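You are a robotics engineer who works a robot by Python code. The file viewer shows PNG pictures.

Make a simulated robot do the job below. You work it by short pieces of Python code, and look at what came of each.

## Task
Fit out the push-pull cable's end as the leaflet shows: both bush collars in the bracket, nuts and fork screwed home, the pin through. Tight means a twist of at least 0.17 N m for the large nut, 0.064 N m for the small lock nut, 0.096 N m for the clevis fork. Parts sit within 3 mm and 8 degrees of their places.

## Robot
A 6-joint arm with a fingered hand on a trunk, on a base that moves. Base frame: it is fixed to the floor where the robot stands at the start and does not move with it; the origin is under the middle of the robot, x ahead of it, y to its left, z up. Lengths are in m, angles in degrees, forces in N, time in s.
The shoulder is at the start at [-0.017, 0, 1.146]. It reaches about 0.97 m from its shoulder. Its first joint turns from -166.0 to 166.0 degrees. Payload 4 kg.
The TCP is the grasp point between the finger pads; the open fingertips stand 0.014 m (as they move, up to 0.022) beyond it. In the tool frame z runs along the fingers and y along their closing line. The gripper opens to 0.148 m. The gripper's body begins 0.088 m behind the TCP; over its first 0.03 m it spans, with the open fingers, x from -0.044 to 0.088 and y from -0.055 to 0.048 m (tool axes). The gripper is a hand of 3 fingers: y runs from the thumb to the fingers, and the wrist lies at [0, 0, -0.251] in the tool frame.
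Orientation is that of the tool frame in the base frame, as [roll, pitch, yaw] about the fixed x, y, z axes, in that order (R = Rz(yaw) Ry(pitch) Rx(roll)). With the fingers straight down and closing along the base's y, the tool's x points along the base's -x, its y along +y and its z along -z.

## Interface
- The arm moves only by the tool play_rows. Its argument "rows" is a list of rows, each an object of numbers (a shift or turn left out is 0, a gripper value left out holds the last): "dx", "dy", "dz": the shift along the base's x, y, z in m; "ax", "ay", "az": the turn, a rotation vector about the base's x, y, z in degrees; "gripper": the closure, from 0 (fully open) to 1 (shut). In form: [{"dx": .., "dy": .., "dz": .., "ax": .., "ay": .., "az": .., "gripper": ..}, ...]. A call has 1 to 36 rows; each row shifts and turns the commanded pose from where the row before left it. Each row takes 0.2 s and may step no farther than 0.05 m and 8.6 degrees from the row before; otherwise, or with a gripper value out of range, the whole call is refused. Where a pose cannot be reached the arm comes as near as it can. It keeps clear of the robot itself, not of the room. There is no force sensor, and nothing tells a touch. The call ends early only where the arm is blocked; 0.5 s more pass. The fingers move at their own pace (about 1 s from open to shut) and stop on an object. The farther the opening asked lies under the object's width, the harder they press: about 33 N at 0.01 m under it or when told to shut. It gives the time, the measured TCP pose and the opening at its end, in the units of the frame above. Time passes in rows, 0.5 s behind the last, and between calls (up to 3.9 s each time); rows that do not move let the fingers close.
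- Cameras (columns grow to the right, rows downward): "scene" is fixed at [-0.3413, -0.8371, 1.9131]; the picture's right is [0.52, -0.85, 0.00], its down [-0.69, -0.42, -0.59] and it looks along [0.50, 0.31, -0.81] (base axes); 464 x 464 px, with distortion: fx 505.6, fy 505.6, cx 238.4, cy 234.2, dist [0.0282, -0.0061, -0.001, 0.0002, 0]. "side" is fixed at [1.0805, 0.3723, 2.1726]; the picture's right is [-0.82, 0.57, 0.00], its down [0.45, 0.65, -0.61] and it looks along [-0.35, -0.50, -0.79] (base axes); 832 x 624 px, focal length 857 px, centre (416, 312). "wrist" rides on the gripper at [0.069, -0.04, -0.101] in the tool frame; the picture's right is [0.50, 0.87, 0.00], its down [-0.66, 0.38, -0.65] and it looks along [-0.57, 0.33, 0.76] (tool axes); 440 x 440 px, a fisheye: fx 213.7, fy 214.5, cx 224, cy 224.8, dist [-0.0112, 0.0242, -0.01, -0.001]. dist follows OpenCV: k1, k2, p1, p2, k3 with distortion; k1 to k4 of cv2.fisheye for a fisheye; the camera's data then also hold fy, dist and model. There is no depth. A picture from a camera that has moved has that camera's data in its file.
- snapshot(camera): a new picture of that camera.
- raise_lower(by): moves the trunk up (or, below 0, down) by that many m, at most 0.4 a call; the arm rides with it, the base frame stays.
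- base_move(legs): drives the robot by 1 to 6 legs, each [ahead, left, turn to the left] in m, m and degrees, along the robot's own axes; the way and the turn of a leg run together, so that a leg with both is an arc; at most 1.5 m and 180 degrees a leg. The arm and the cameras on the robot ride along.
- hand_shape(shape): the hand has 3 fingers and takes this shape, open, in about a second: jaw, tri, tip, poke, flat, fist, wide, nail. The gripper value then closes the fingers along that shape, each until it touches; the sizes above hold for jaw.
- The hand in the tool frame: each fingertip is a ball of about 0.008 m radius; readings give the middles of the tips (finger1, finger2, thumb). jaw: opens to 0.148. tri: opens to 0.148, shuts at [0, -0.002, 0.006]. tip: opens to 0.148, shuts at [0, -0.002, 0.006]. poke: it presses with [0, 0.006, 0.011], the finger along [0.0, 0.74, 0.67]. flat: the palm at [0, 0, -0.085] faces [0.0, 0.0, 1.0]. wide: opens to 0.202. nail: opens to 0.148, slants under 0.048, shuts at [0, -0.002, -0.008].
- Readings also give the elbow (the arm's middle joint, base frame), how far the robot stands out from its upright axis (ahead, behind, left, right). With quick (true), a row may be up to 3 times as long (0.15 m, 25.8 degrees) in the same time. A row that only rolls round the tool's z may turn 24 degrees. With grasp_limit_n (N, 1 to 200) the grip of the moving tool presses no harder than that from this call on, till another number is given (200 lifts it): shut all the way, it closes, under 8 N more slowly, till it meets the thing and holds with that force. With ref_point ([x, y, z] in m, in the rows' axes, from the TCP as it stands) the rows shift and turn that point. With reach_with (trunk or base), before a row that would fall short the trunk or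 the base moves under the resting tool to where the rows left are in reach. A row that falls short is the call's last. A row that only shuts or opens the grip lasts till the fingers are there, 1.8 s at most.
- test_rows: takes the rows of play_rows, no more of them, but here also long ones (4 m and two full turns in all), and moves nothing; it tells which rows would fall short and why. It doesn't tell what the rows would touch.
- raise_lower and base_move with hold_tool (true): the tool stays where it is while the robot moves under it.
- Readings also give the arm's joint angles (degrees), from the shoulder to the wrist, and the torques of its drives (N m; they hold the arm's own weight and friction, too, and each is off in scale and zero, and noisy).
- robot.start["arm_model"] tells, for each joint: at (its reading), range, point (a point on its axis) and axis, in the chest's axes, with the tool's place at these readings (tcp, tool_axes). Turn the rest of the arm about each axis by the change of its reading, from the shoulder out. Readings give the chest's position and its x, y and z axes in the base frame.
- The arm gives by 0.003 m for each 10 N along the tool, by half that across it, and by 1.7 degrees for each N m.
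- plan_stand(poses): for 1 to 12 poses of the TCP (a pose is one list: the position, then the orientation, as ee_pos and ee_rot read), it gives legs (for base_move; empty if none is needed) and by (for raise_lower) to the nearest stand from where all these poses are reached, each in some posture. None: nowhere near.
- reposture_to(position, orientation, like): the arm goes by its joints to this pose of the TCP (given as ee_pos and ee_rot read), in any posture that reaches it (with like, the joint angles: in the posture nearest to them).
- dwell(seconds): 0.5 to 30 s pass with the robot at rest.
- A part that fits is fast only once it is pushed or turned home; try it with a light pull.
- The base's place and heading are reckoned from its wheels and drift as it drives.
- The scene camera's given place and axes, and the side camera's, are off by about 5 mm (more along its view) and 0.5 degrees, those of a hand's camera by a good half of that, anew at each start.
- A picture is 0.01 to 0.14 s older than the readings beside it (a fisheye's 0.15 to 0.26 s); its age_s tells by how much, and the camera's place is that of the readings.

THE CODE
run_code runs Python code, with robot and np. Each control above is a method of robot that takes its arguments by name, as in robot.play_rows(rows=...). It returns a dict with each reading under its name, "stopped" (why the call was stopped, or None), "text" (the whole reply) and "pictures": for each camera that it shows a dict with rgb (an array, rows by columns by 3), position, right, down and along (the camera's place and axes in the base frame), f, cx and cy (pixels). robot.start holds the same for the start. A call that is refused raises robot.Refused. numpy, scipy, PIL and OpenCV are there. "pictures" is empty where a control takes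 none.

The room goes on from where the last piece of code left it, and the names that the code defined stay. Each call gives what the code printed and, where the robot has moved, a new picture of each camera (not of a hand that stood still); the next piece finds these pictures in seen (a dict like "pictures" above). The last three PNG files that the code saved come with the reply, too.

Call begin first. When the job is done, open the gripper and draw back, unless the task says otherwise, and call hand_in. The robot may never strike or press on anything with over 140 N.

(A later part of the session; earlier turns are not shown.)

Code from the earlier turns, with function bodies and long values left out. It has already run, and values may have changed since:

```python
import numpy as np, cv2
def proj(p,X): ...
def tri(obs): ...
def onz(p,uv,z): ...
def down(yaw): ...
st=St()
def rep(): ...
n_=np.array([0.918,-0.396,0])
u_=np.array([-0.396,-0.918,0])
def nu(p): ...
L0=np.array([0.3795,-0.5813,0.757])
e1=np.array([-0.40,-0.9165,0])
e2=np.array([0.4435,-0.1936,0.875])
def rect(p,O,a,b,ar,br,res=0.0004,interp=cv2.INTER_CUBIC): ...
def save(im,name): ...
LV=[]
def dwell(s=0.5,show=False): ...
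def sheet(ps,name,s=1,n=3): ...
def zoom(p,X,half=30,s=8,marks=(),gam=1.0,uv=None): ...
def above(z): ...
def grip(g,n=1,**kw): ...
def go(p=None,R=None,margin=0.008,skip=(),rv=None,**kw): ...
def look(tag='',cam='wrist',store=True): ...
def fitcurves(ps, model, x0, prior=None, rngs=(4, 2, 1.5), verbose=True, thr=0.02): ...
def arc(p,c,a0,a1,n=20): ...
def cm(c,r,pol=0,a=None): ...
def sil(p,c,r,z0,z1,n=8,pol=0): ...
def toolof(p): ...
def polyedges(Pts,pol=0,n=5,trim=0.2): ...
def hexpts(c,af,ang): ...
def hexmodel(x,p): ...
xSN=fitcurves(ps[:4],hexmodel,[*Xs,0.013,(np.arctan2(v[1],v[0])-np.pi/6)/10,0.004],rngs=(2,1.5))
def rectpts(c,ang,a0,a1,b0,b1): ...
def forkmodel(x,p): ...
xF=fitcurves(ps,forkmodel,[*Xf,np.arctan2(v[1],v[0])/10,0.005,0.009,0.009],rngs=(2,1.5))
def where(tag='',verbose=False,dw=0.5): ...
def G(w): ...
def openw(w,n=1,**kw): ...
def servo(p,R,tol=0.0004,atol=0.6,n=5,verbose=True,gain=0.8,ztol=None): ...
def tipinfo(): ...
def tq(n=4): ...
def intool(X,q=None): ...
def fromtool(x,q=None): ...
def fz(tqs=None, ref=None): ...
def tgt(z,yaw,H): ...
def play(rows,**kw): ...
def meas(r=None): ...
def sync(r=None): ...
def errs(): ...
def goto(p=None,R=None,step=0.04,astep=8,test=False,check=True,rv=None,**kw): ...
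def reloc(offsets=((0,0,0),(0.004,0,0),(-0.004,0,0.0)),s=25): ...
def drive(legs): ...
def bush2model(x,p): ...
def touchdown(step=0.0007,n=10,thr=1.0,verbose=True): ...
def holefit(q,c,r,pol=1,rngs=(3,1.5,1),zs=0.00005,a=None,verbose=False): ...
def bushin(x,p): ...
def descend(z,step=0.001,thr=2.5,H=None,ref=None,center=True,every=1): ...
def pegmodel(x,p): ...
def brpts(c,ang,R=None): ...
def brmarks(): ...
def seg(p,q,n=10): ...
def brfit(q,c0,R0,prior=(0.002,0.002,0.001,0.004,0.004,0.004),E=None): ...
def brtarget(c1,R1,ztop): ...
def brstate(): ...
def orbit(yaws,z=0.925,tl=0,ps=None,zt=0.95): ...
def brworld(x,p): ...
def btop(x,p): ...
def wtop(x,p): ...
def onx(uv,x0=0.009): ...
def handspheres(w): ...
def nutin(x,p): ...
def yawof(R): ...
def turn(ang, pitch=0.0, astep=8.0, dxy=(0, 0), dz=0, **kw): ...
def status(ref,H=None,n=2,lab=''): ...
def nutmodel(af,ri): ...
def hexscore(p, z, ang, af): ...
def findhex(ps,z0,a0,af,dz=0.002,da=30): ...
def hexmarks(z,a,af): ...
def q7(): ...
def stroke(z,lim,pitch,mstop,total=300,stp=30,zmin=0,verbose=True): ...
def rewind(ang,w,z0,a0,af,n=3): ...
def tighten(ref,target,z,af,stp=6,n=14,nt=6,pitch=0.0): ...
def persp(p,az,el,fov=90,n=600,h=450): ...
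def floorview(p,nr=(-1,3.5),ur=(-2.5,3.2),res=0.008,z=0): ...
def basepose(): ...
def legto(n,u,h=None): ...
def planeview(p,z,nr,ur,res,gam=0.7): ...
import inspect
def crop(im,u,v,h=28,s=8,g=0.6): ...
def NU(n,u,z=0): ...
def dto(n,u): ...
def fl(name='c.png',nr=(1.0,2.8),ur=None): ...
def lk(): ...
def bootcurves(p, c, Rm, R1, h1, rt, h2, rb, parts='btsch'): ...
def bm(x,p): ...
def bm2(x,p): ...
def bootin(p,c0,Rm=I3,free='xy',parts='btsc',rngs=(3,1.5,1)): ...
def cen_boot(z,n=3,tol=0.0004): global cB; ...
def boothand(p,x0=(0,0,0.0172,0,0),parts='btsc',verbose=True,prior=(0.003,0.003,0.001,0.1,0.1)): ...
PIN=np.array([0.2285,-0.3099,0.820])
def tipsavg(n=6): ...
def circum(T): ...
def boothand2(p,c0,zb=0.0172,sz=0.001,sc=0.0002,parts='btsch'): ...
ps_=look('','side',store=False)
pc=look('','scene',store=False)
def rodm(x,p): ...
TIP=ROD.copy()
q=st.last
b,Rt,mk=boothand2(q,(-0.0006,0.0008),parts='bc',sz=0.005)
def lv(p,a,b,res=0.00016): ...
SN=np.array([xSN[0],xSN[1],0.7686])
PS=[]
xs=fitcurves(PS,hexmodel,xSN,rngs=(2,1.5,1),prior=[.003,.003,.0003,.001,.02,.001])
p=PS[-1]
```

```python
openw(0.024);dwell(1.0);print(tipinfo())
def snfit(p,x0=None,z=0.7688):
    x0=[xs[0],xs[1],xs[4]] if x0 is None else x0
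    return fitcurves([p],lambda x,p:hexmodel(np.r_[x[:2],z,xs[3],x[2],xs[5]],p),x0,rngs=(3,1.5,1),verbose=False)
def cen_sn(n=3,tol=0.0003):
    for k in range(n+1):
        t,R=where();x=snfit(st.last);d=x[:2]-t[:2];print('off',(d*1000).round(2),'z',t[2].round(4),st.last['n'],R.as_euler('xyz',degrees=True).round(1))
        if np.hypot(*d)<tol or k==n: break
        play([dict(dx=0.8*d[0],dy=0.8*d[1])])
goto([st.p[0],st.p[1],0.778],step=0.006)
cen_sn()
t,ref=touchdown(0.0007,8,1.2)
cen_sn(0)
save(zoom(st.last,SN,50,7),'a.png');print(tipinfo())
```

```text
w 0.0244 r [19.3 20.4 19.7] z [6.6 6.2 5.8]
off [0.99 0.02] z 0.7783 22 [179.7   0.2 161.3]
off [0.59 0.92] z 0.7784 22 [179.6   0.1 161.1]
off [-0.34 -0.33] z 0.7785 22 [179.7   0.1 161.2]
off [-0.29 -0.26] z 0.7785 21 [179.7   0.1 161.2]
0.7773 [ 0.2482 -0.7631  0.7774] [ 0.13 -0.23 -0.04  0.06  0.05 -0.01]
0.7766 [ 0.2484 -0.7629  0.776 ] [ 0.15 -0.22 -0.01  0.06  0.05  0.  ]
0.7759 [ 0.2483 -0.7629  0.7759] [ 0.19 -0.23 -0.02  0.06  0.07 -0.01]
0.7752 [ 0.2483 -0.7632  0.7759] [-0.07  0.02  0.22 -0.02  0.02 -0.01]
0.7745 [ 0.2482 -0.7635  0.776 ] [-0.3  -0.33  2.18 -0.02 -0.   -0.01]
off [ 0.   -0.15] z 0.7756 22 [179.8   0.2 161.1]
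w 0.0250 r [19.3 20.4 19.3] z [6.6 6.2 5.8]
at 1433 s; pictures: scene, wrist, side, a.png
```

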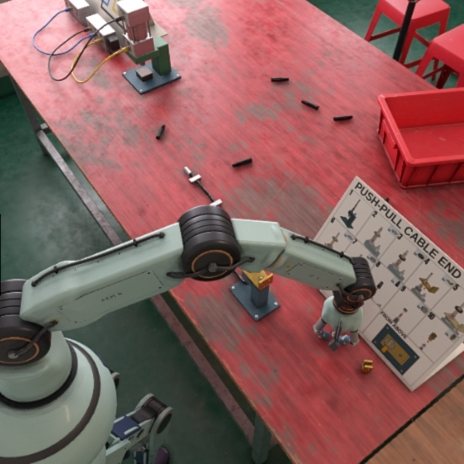

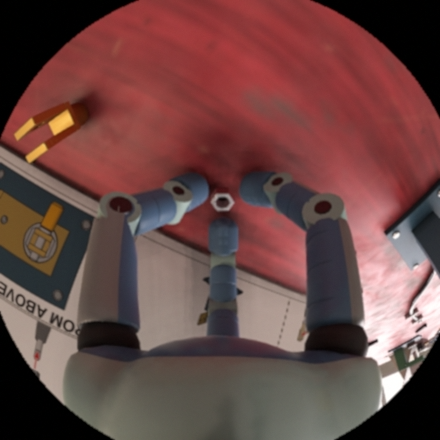

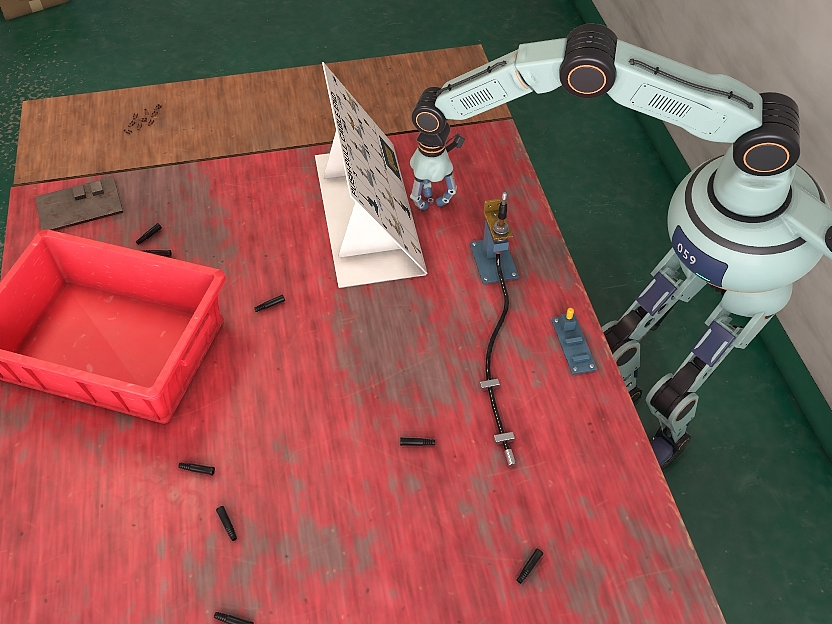

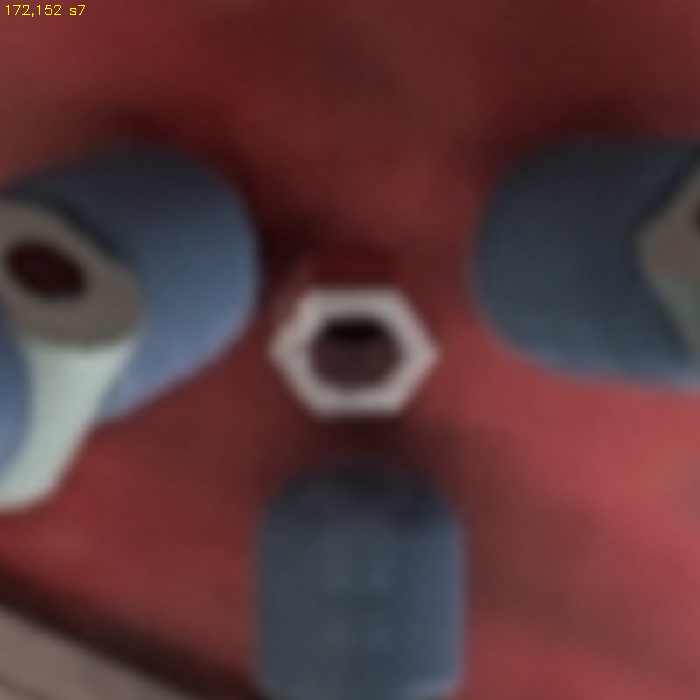

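```python
def snhand(p,x0=(0,0,0.007,0.0),sz=0.003):
    # top face of small nut in tool frame: x,y,z, angle (rad/10)
    t,R=toolof(p)
    def m(x,p):
        o=polyedges(hexpts([0,0,0],xs[3],np.radians(30)+x[3]*10),-1)+[cm([0,0,0],xs[5],1)]
        return [(t+R.apply(P+x[:3]),t+R.apply(Q+x[:3]),pol) for P,Q,pol in o]
    x=fitcurves([p],m,x0,prior=[0.003,0.003,sz,0.05],rngs=(3,1.5,1),verbose=False)
    return x,[c[0] for c in m(x,p)]
grip(1.0,grasp_limit_n=5)
ims=[]
def snchk(lab):
    t,R=where();q=st.last;x,mk=snhand(q);print(lab,st.r['time'],(x[:3]*1000).round(2),np.degrees(x[3]*10).round(1),'tcp z',t[2].round(4),tipinfo())
    ims.append(zoom(q,fromtool([0,0,0.007],q),25,8,marks=mk));return x
snchk('shut')
play([dict(dz=0.0025),dict(dz=0.0025)])
snchk('lift');dwell(3);snchk('3s');dwell(5);snchk('8s')
sheet(ims,'a.png',n=4)
```

```text
shut 1434.3 [-1.28  1.38  8.74] -6.1 tcp z 0.7757 w 0.0104 r [12.  13.2 12.1] z [6.  6.3 5.6]
lift 1435.8 [-9.44  6.11 22.99] 6.0 tcp z 0.7804 w 0.0105 r [12.  13.2 12.1] z [6.  6.3 5.6]
3s 1439.3 [-5.14  3.98 16.03] -2.7 tcp z 0.7805 w 0.0105 r [12.  13.2 12.1] z [6.  6.3 5.6]
8s 1444.8 [-3.32  2.59 12.6 ] 0.6 tcp z 0.781 w 0.0108 r [12.4 13.2 12.1] z [5.4 6.3 5.6]
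at 1445 s; pictures: scene, wrist, side, a.png
```

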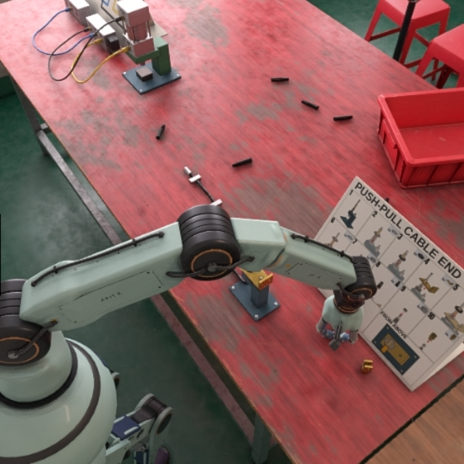

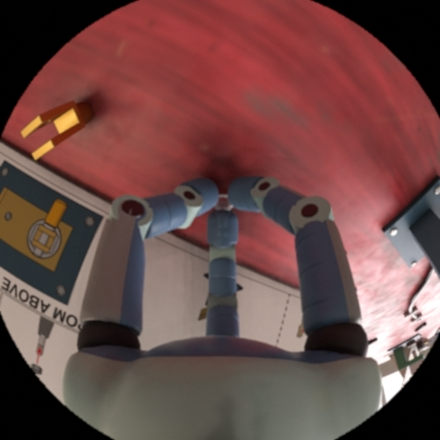

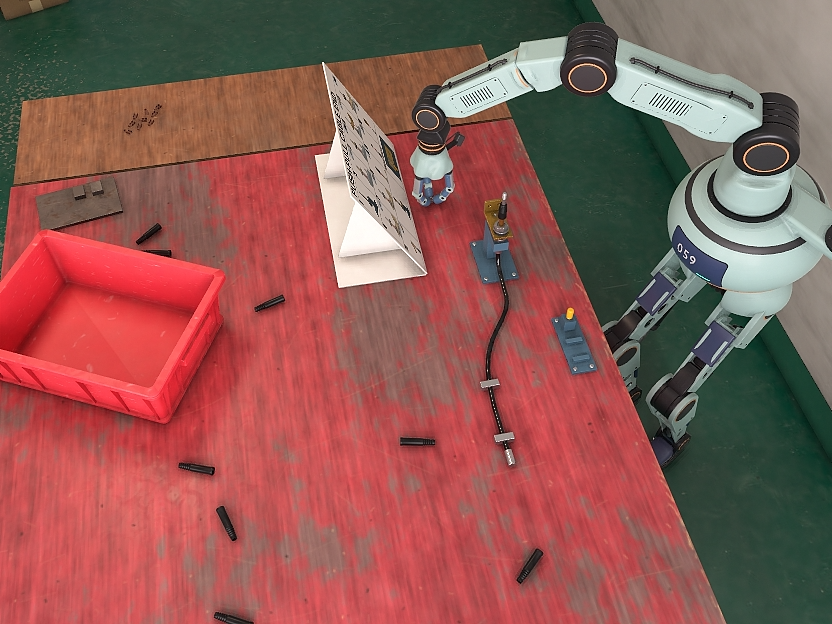

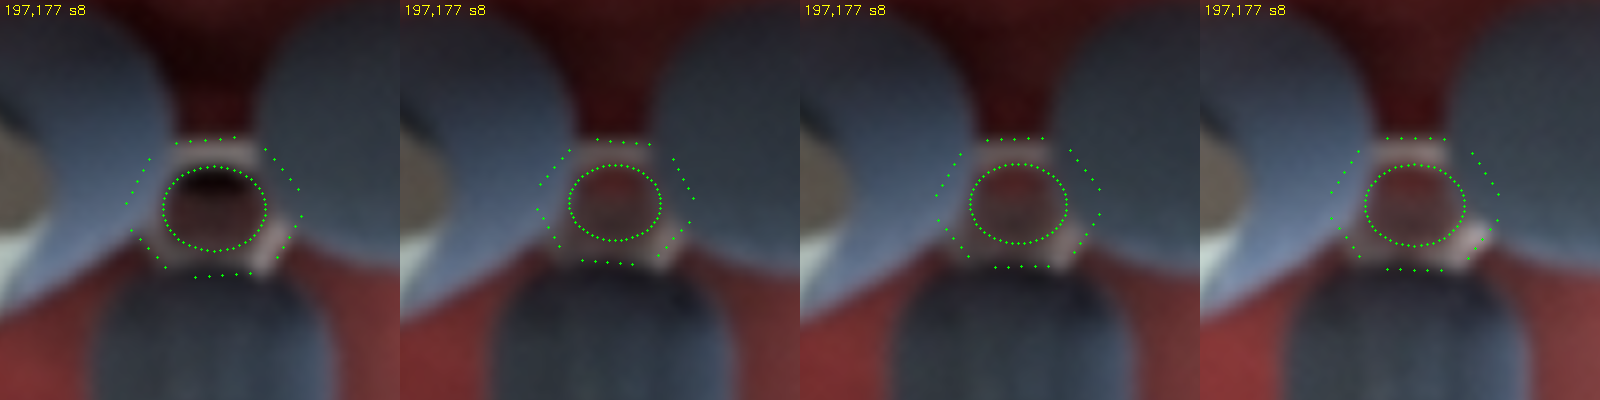

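```python
def nedge(p,c=(223.3,197)):
    im=p['rgb'].astype(np.float32)[...,1]
    ys=np.arange(188,206,0.1);xs_=np.arange(c[0]-2.5,c[0]+2.6,0.5)
    X,Y=np.meshgrid(xs_,ys);pr=cv2.remap(im,X.astype(np.float32),Y.astype(np.float32),cv2.INTER_CUBIC).mean(1)
    k=pr[:120].argmax();lo=pr[max(0,k-50):k].min();hm=(pr[k]+lo)/2
    j=k
    while j>0 and pr[j]>hm: j-=1
    return round(ys[j],2),round(ys[k],2)
ims=[]
for i in range(4):
    dwell(3);p=look('',store=False);print(st.r['time'],nedge(p),tipinfo());ims.append(zoom(p,None,25,8,uv=(222,202),gam=0.7))
sheet(ims,'a.png',n=4)
```

```text
1447.8 (np.float64(193.9), np.float64(195.6)) w 0.0108 r [12.4 13.2 12.1] z [5.4 6.3 5.6]
1450.8 (np.float64(193.8), np.float64(195.6)) w 0.0108 r [12.4 13.2 12.1] z [5.4 6.3 5.6]
1453.8 (np.float64(193.9), np.float64(195.6)) w 0.0108 r [12.4 13.2 12.1] z [5.4 6.3 5.6]
1456.8 (np.float64(193.8), np.float64(195.6)) w 0.0108 r [12.4 13.2 12.1] z [5.4 6.3 5.6]
at 1457 s; pictures: scene, wrist, side, a.png
```

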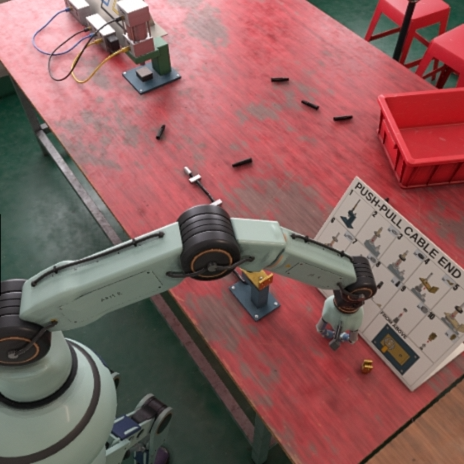

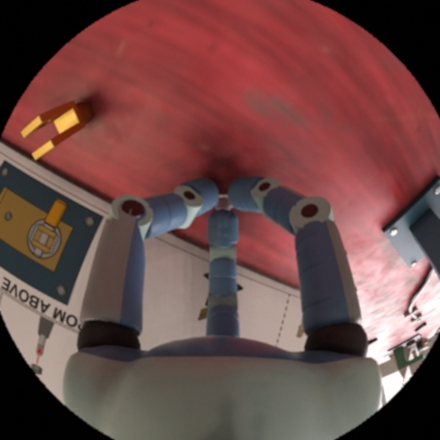

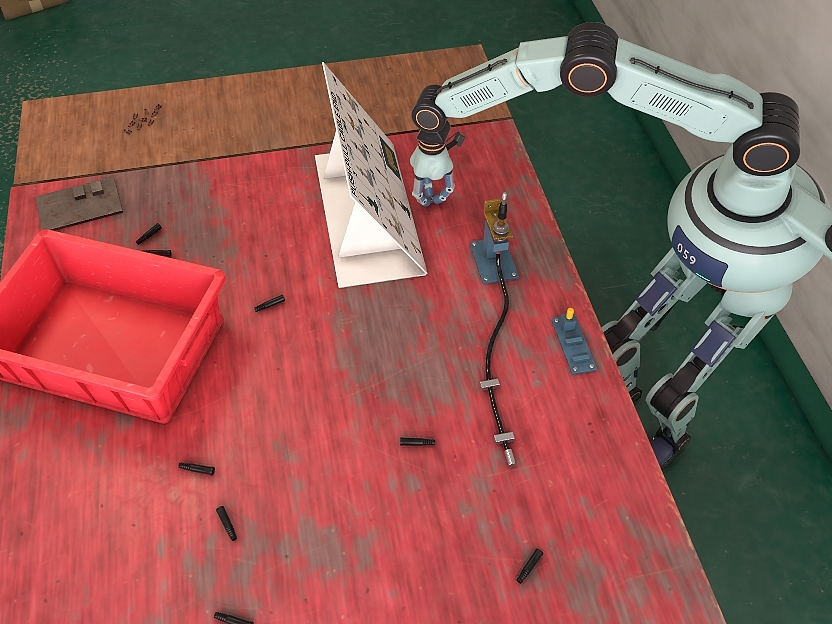

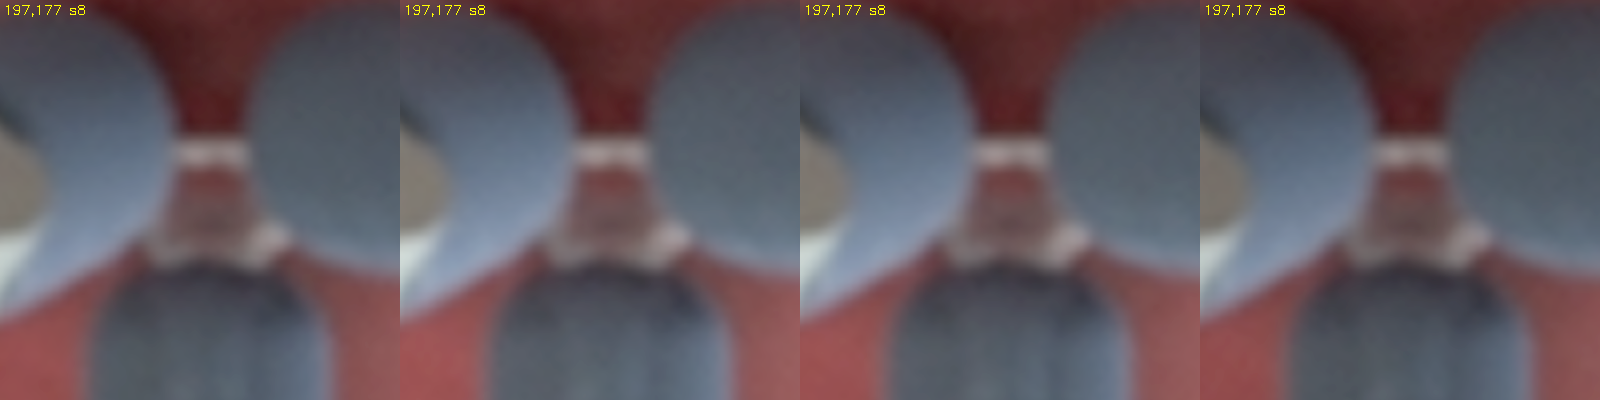

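```python
go([st.p[0],st.p[1],0.83],step=0.008,skip=('table',))
go([st.p[0]-0.015,st.p[1],1.02],step=0.025)
go(above(1.02),down(215),step=0.025)
where();q=st.last;print(nedge(q),tipinfo(),circum(np.array(st.r['fingertips'])))
t,R=toolof(q)
dcam=np.array([np.cos(np.radians(-30)),np.sin(np.radians(-30)),0])
for z in (0.006,0.007,0.008): print(z,proj(q,fromtool(dcam*xs[3]/2+[0,0,z])),proj(q,fromtool([0,0,z])))
Hs,mk=holefit(q,fromtool([-0.0004,0.0003,0.007]),0.0041,a=(-50,50));print(intool(Hs))
save(zoom(q,fromtool([0,0,0.007]),30,12,gam=0.8,marks=mk+[TIP]),'a.png')
```

```text
pose err [-0.0045  0.0018  0.0004] [ 0.284  -0.0967 -0.188 ]
Traceback (most recent call last):
  File "code121", line 4, in <module>
    where();q=st.last;print(nedge(q),tipinfo(),circum(np.array(st.r['fingertips'])))
                            ~~~~~^^^
  File "code120", line 5, in nedge
    k=pr[:120].argmax();lo=pr[max(0,k-50):k].min();hm=(pr[k]+lo)/2
                           ~~~~~~~~~~~~~~~~~~~~~^^
ValueError: zero-size array to reduction operation minimum which has no identity
at 1464 s; pictures: scene, wrist, side
```

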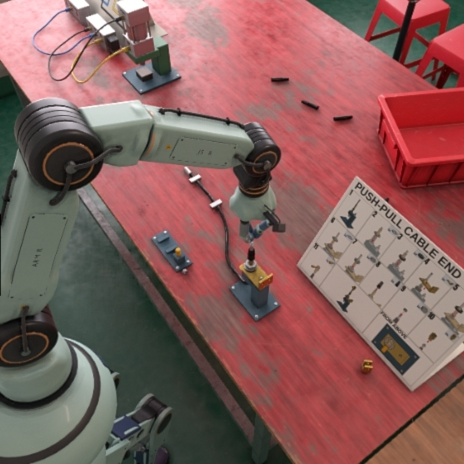

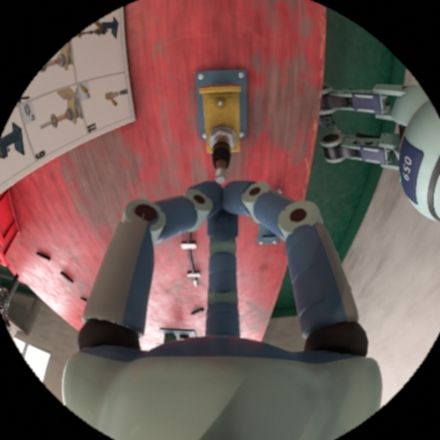

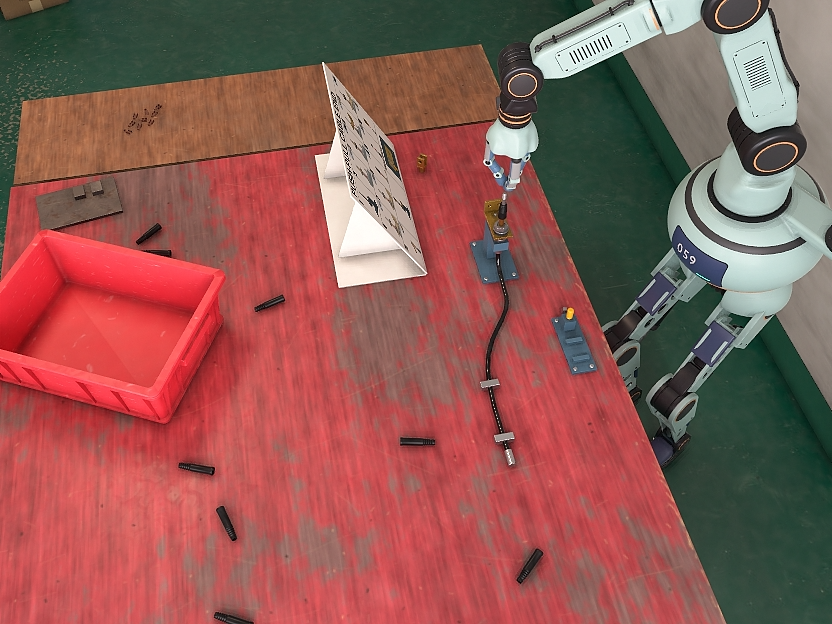

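```python
rep()
s1=look('','side',store=False);c1_=look('','scene',store=False)
save(np.vstack([np.hstack([zoom(ps_,None,45,6,uv=(572,330)),zoom(s1,None,45,6,uv=(572,330))]),np.hstack([zoom(pc,None,30,9,uv=(174,252)),zoom(c1_,None,30,9,uv=(174,252))])]),'a.png')
save(cv2.resize(st.last['rgb'],None,fx=2.2,fy=2.2,interpolation=cv2.INTER_CUBIC),'b.png')
```

```text
t 1463.6 pos [0.2971, -0.541, 1.0208] rot [-180.0, -0.1, -150.1] w 0.0 | cmd [ 0.2465 -0.5208  1.02  ] [ 180.    0. -145.] 
  q [31.1, 14.7, 0.0, 97.9, 5.5, 59.6, -157.7] tq [1.17, -16.25, 0.14, -6.34, 0.01, 0.01, 0.02] tips [[0.0059, 0.0038, 0.0063], [-0.0062, 0.0041, 0.0062], [-0.0001, -0.0069, 0.0066]]
at 1464 s; pictures: a.png, b.png
```

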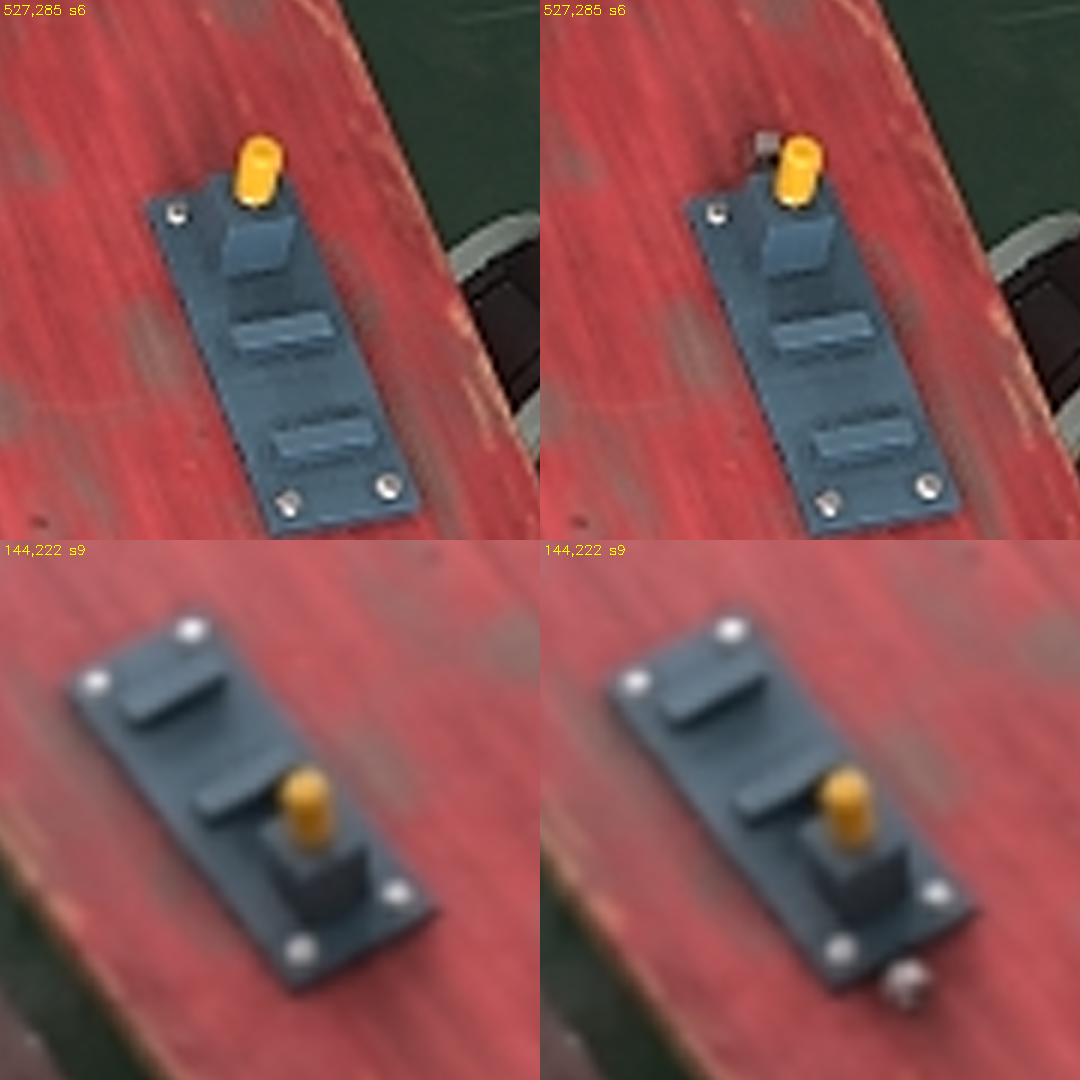

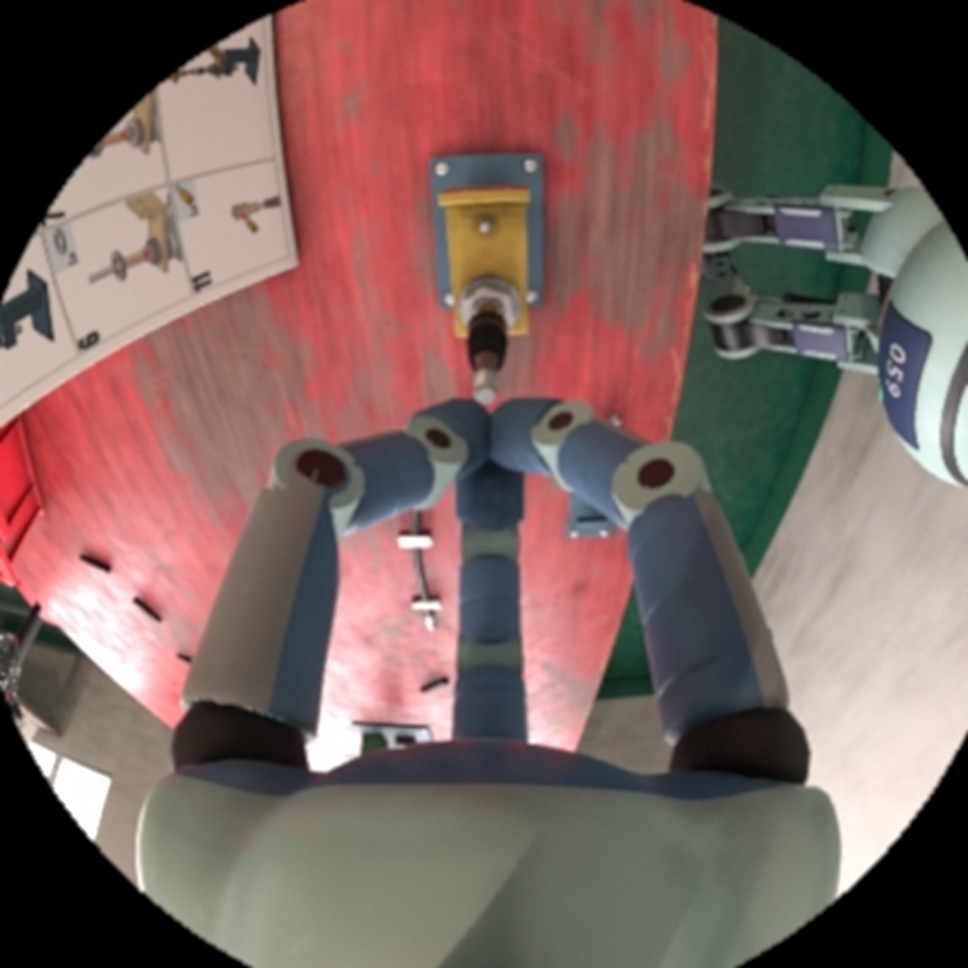

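```python
X1,e=tri([(s1,(527+(767-540)/6,285+146/6)),(c1_,(144+(907-540)/9,222+(983-540)/9))]);print(X1,e,nu(X1),nu(PIN))
X0=onz(st.last,(614/2.2,420/2.2),0.768);print(X0,nu(X0))
openw(0.12,2)
go([X0[0],X0[1],1.02],down(150))
go([X0[0],X0[1],0.83],down(150))
PD=[]
for y in (210,150,90,30,-60):
    try:
        go([X0[0],X0[1],0.835],down(y));where();PD.append(st.last);print(y,st.last['n'])
    except Exception as ex: print(y,ex)
sheet([zoom(p,X0,35,6,gam=0.8) for p in PD],'a.png',n=3);rep()
```

```text
[ 0.202  -0.3382  0.7638] [[1.9, 0.4], [1.5, -0.2]] [0.319 0.23  0.764] [0.332 0.194 0.82 ]
[ 0.2042 -0.3431  0.768 ] [0.323 0.234 0.768]
210 117
150 107
90 79
30 89
-60 116
t 1482.4 pos [0.2704, -0.3603, 0.8339] rot [179.9, 0.2, -64.7] w 0.1197 | cmd [ 0.2042 -0.3431  0.835 ] [-180.    0.  -60.] 
  q [9.2, 21.7, 0.0, 125.1, 3.8, 24.2, 138.0] tq [0.29, -16.23, 0.24, -3.55, 0.0, 0.02, -0.01] tips [[0.0587, 0.0335, 0.0063], [-0.0582, 0.0336, 0.0058], [0.0003, -0.0675, 0.006]]
at 1482 s; pictures: scene, wrist, side, a.png
```

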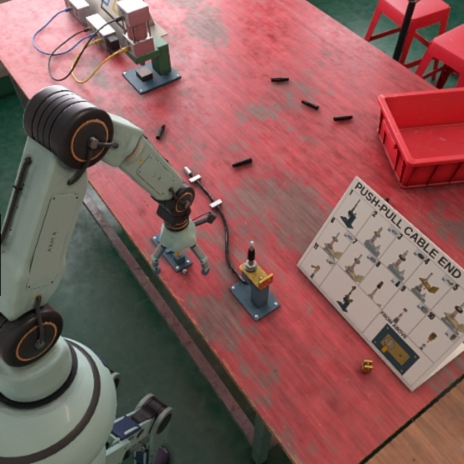

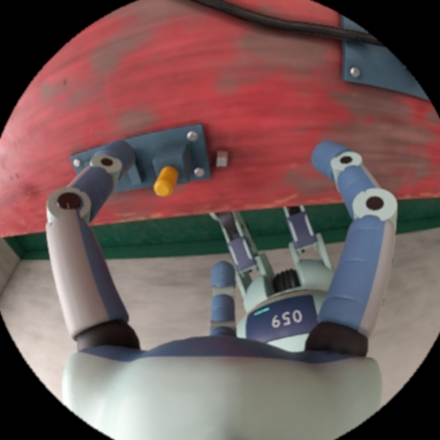

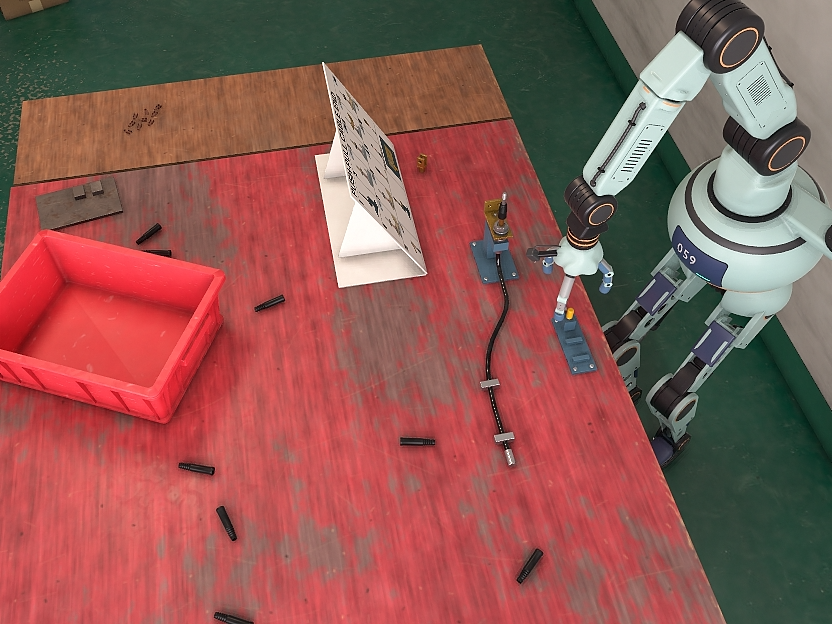

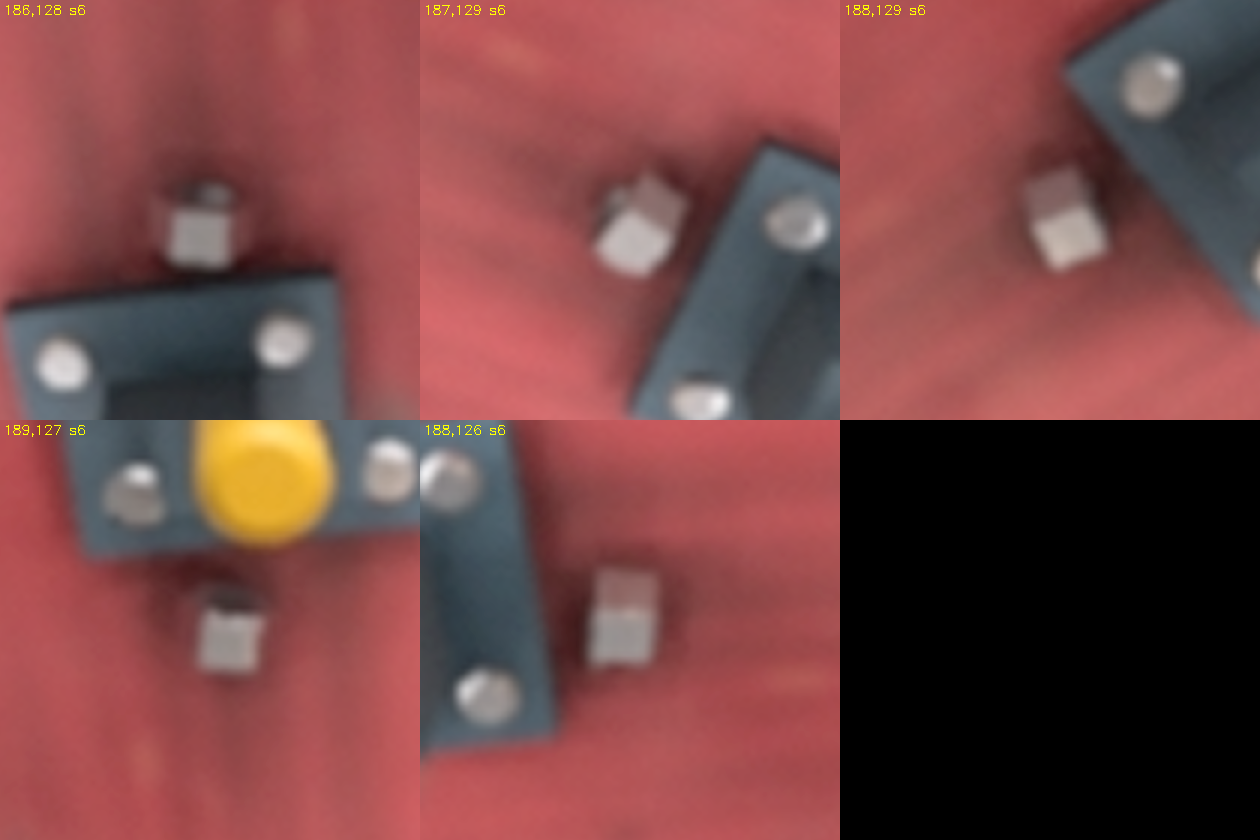

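```python
def nuview(p,z,nr,ur,res=0.0002,gam=0.7,tk=0.01):
    im=rect(p,[0,0,z],n_,-u_,nr,(-ur[1],-ur[0]),res,cv2.INTER_CUBIC);im=(255*(im/255.)**gam).astype(np.uint8)
    for k in np.arange(np.ceil(nr[0]/tk)*tk,nr[1],tk):
        x=int(round((k-nr[0])/res));cv2.line(im,(x,0),(x,8),(255,255,0),1);cv2.putText(im,f'{k*1000:.0f}',(x-12,20),0,0.35,(255,255,0))
    for k in np.arange(np.ceil(ur[0]/tk)*tk,ur[1],tk):
        y=int(round((k-ur[0])/res));cv2.line(im,(0,y),(8,y),(255,255,0),1);cv2.putText(im,f'{k*1000:.0f}',(10,y+4),0,0.35,(255,255,0))
    return im
def topflat(x,p): return polyedges(rectpts(x[:3],x[3]*10,-x[4],x[4],-x[5],x[5]),-1)
Xc,e=tri([(PD[0],(186+200/6,128+238/6)),(PD[1],(187+(634-420)/6,129+243/6)),(PD[2],(188+(1070-840)/6,129+237/6)),(PD[3],(189+230/6,127+(641-420)/6)),(PD[4],(188+(622-420)/6,126+(636-420)/6))]);print(Xc,e)
xt=fitcurves(PD,topflat,[Xc[0],Xc[1],Xc[2],np.radians(-113)/10,0.004,0.00375],rngs=(2,1.5,1));print(nu(xt[:3]),np.degrees(xt[3]*10))
go([0.235,-0.275,0.90],down(-60))
PE=[]
for y in (-60,30,120,200):
    go([0.235,-0.275,0.845],down(y));where();PE.append(st.last);print(y,st.last['n'])
sheet([nuview(p,0.766,(0.29,0.38),(0.07,0.25),0.0003) for p in PE],'a.png',n=4)
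sheet([zoom(p,NU(0.332,0.135,0.77),55,4,gam=0.7) for p in PE],'b.png',n=2)
```

```text
[ 0.2067 -0.343   0.7744] [[-0.9, 0.1], [-0.4, 0.1], [-0.5, -0.2], [-0.8, -0.0], [-0.4, 0.0]]
fit [ 0.2067 -0.3431  0.7738 -0.218   0.0043  0.004 ] med 0.18 n 100
[0.326 0.233 0.774] -124.93291432363898
-60 95
30 103
120 120
200 132
at 1494 s; pictures: scene, wrist, side, a.png, b.png
```

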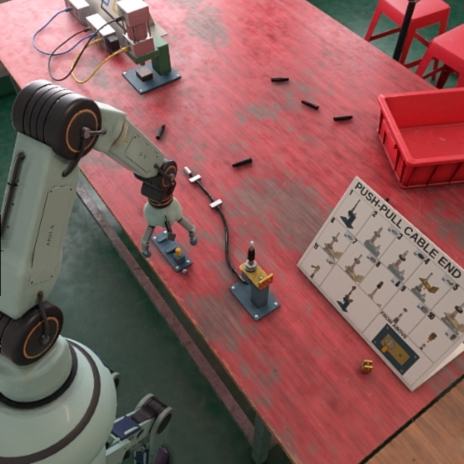

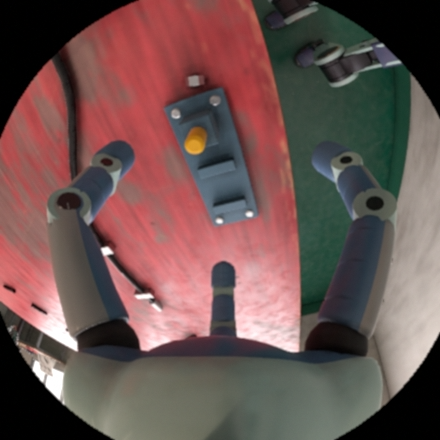

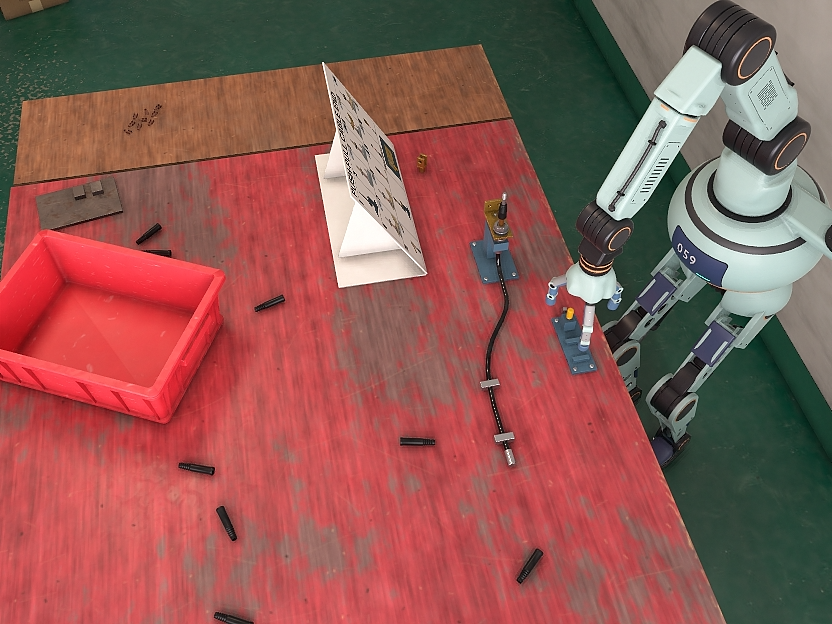

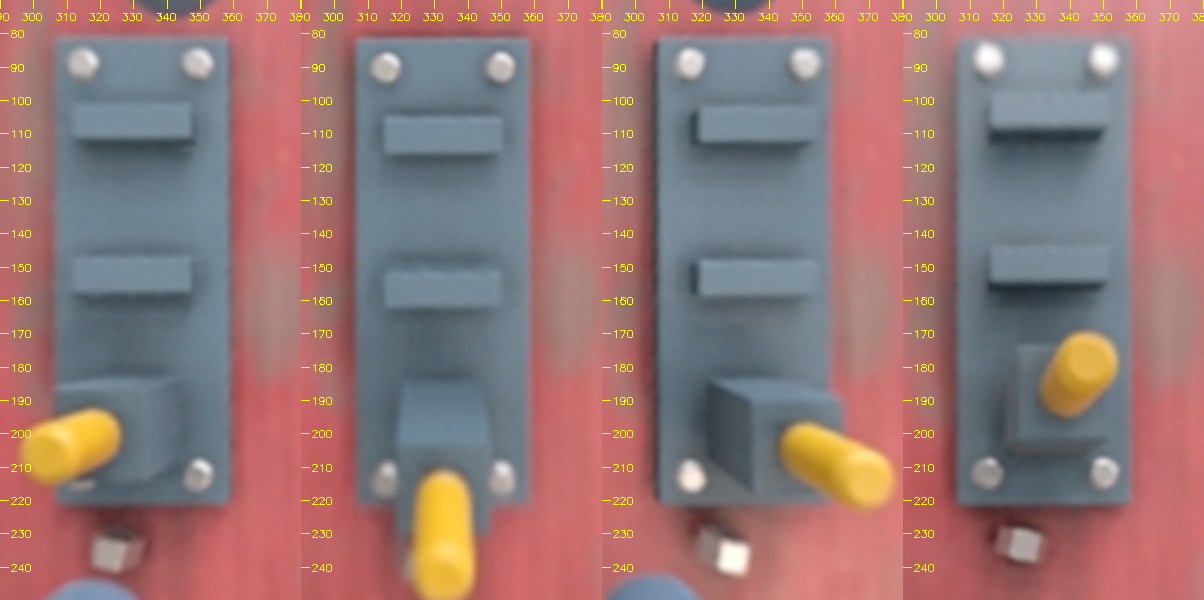

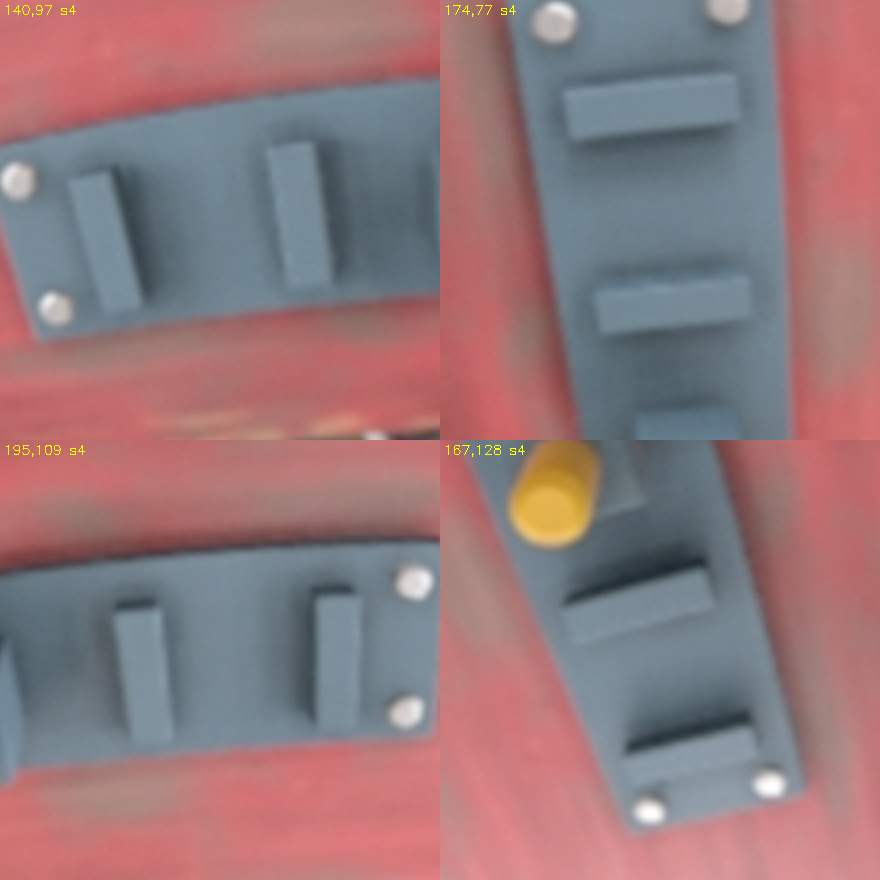

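```python
AN=np.arctan2(n_[1],n_[0])
def ribm(x,p):
    o=[]
    for c in (x[0:2],x[2:4]): o+=polyedges(rectpts([c[0],c[1],x[4]],AN,-x[5],x[5],-x[6],x[6]),-1,n=7,trim=0.15)
    return o
xrib=fitcurves(PE,ribm,np.r_[NU(0.333,0.107)[:2],NU(0.333,0.153)[:2],0.772,0.017,0.005],rngs=(3,2,1.5),thr=0.01)
print(nu(np.r_[xrib[0:2],xrib[4]]),nu(np.r_[xrib[2:4],xrib[4]]))
def pinm(x,p): return [cm(x[:3]-[0,0,0.001],x[3],-1,a=arc(p,x[:3],110,250))]+sil(p,x[:3],x[3],0.800,0.817,8,-1)
xpin=fitcurves(PE+PD[:3]+PD[4:],pinm,[PIN[0],PIN[1],0.820,0.0065],rngs=(3,2,1.5));print(nu(xpin[:3]))
sheet([zoom(p,NU(0.332,0.165,0.785),55,4,gam=0.7,marks=[c[0] for c in ribm(xrib,p)+pinm(xpin,p)]) for p in PE],'a.png',n=2)
eN=np.array([np.cos(xt[3]*10),np.sin(xt[3]*10),0]);NT=xt[:3].copy()
for yaw in (115,-45):
    fd=np.array([np.cos(np.radians(yaw-150)),np.sin(np.radians(yaw-150)),0])
    S0=NT-eN*0.014;S0[2]=0.7755;T=S0-fd*0.038+[0,0,0.006]
    print(yaw,nu(T),goto(T,down(yaw),test=True,rv=np.array([0,0,yaw-200.]))[:300])
```

```text
fit [ 0.2622 -0.2317  0.2447 -0.2721  0.7746  0.0169  0.0051] med 0.16 n 221
[0.332 0.109 0.775] [0.332 0.153 0.775]
fit [ 0.2281 -0.3107  0.8199  0.0066] med 0.22 n 267
[0.332 0.195 0.82 ]
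115 [0.291 0.212 0.782] every row is in reach
fingertips at the last pose, as now bent (base frame): [[0.265, -0.259, 0.776], [0.305, -0.369, 0.776], [0.189, -0.349, 0.775]]
-45 [0.366 0.214 0.782] every row is in reach
fingertips at the last pose, as now bent (base frame): [[0.328, -0.43, 0.778], [0.253, -0.341, 0.777], [0.368, -0.319, 0.777]]
at 1494 s; pictures: scene, wrist, side, a.png
```

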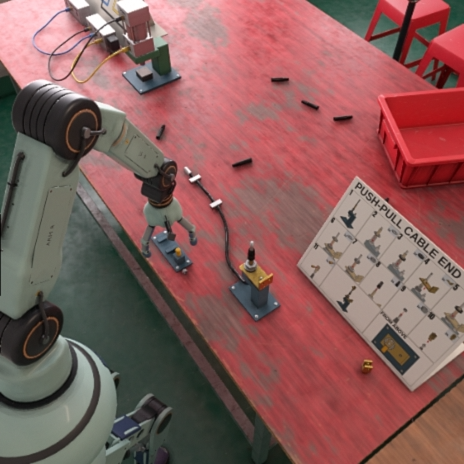

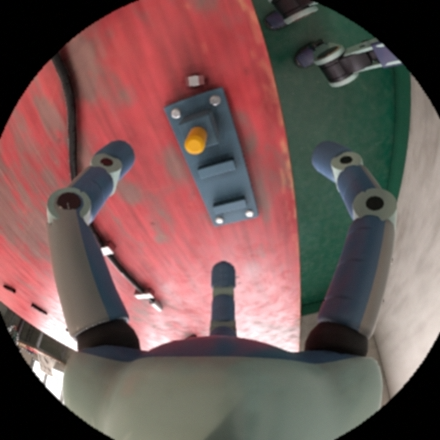

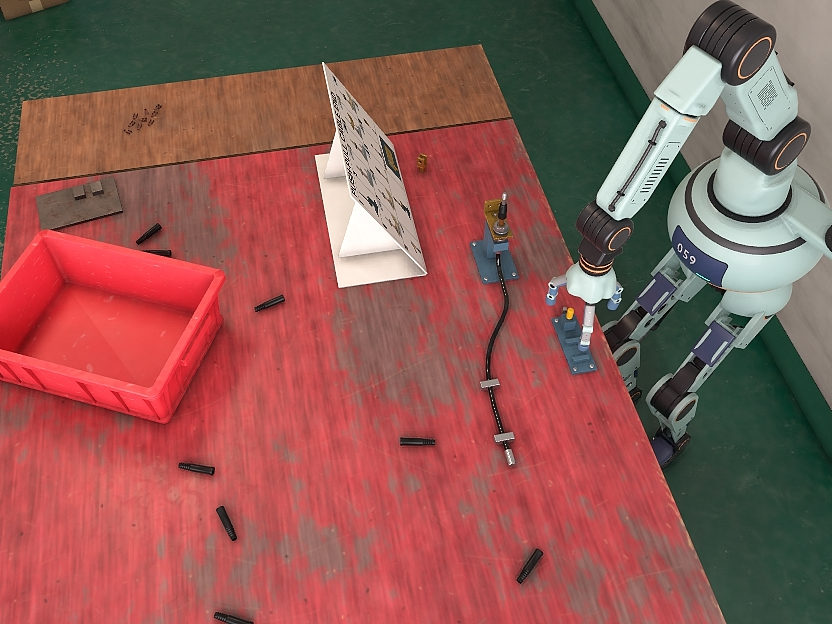

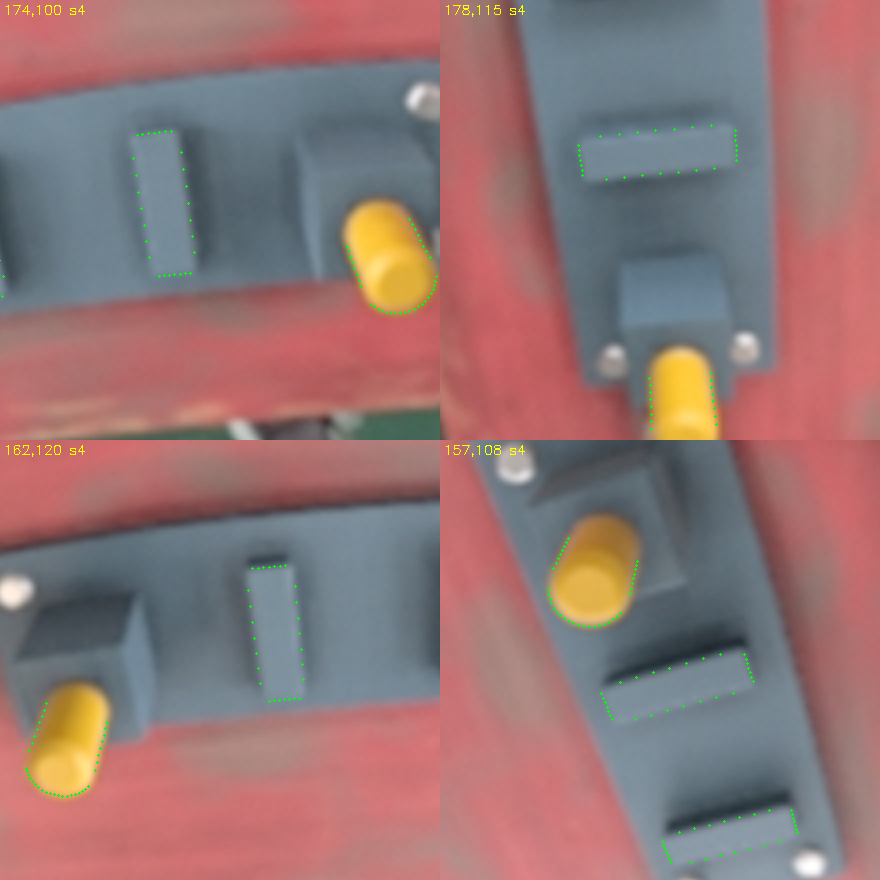

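```python
go([st.p[0],st.p[1],0.88],down(200))
openw(0.06,2);dwell(1.0);print(tipinfo())
yaw=115
tp=np.array(st.r['fingertips']);tipv=tp[1];print(down(yaw).apply(tipv))
S0=NT-eN*0.0142;S0[2]=0.776
T=S0-down(yaw).apply(tipv)
go([T[0],T[1],0.88],down(yaw))
go([T[0],T[1],0.80],down(yaw),margin=0.003,step=0.02)
servo([T[0],T[1],0.80],yaw,tol=0.0005,n=3)
q=st.last;print(nu(fromtool(st.r['fingertips'][1])),nu(S0))
save(zoom(q,NT+[0,0,0.01],60,6,gam=0.8,marks=[NT,S0]),'a.png')
```

```text
w 0.0596 r [36.3 37.4 37.8] z [6.1 6.2 5.7]
[ 0.0309 -0.021  -0.0062]
few matches 4
 servo [ 0.04 -1.78 -0.15] [0.06 0.06 0.05] 4
few matches 5
 servo [ 0.01 -0.22 -0.84] [ 0.01  0.08 -0.01] 5
few matches 5
 servo [ 0.01 -0.22 -0.84] [ 0.01  0.08 -0.01] 5
[0.328 0.219 0.795] [0.328 0.219 0.776]
at 1504 s; pictures: scene, wrist, side, a.png
```

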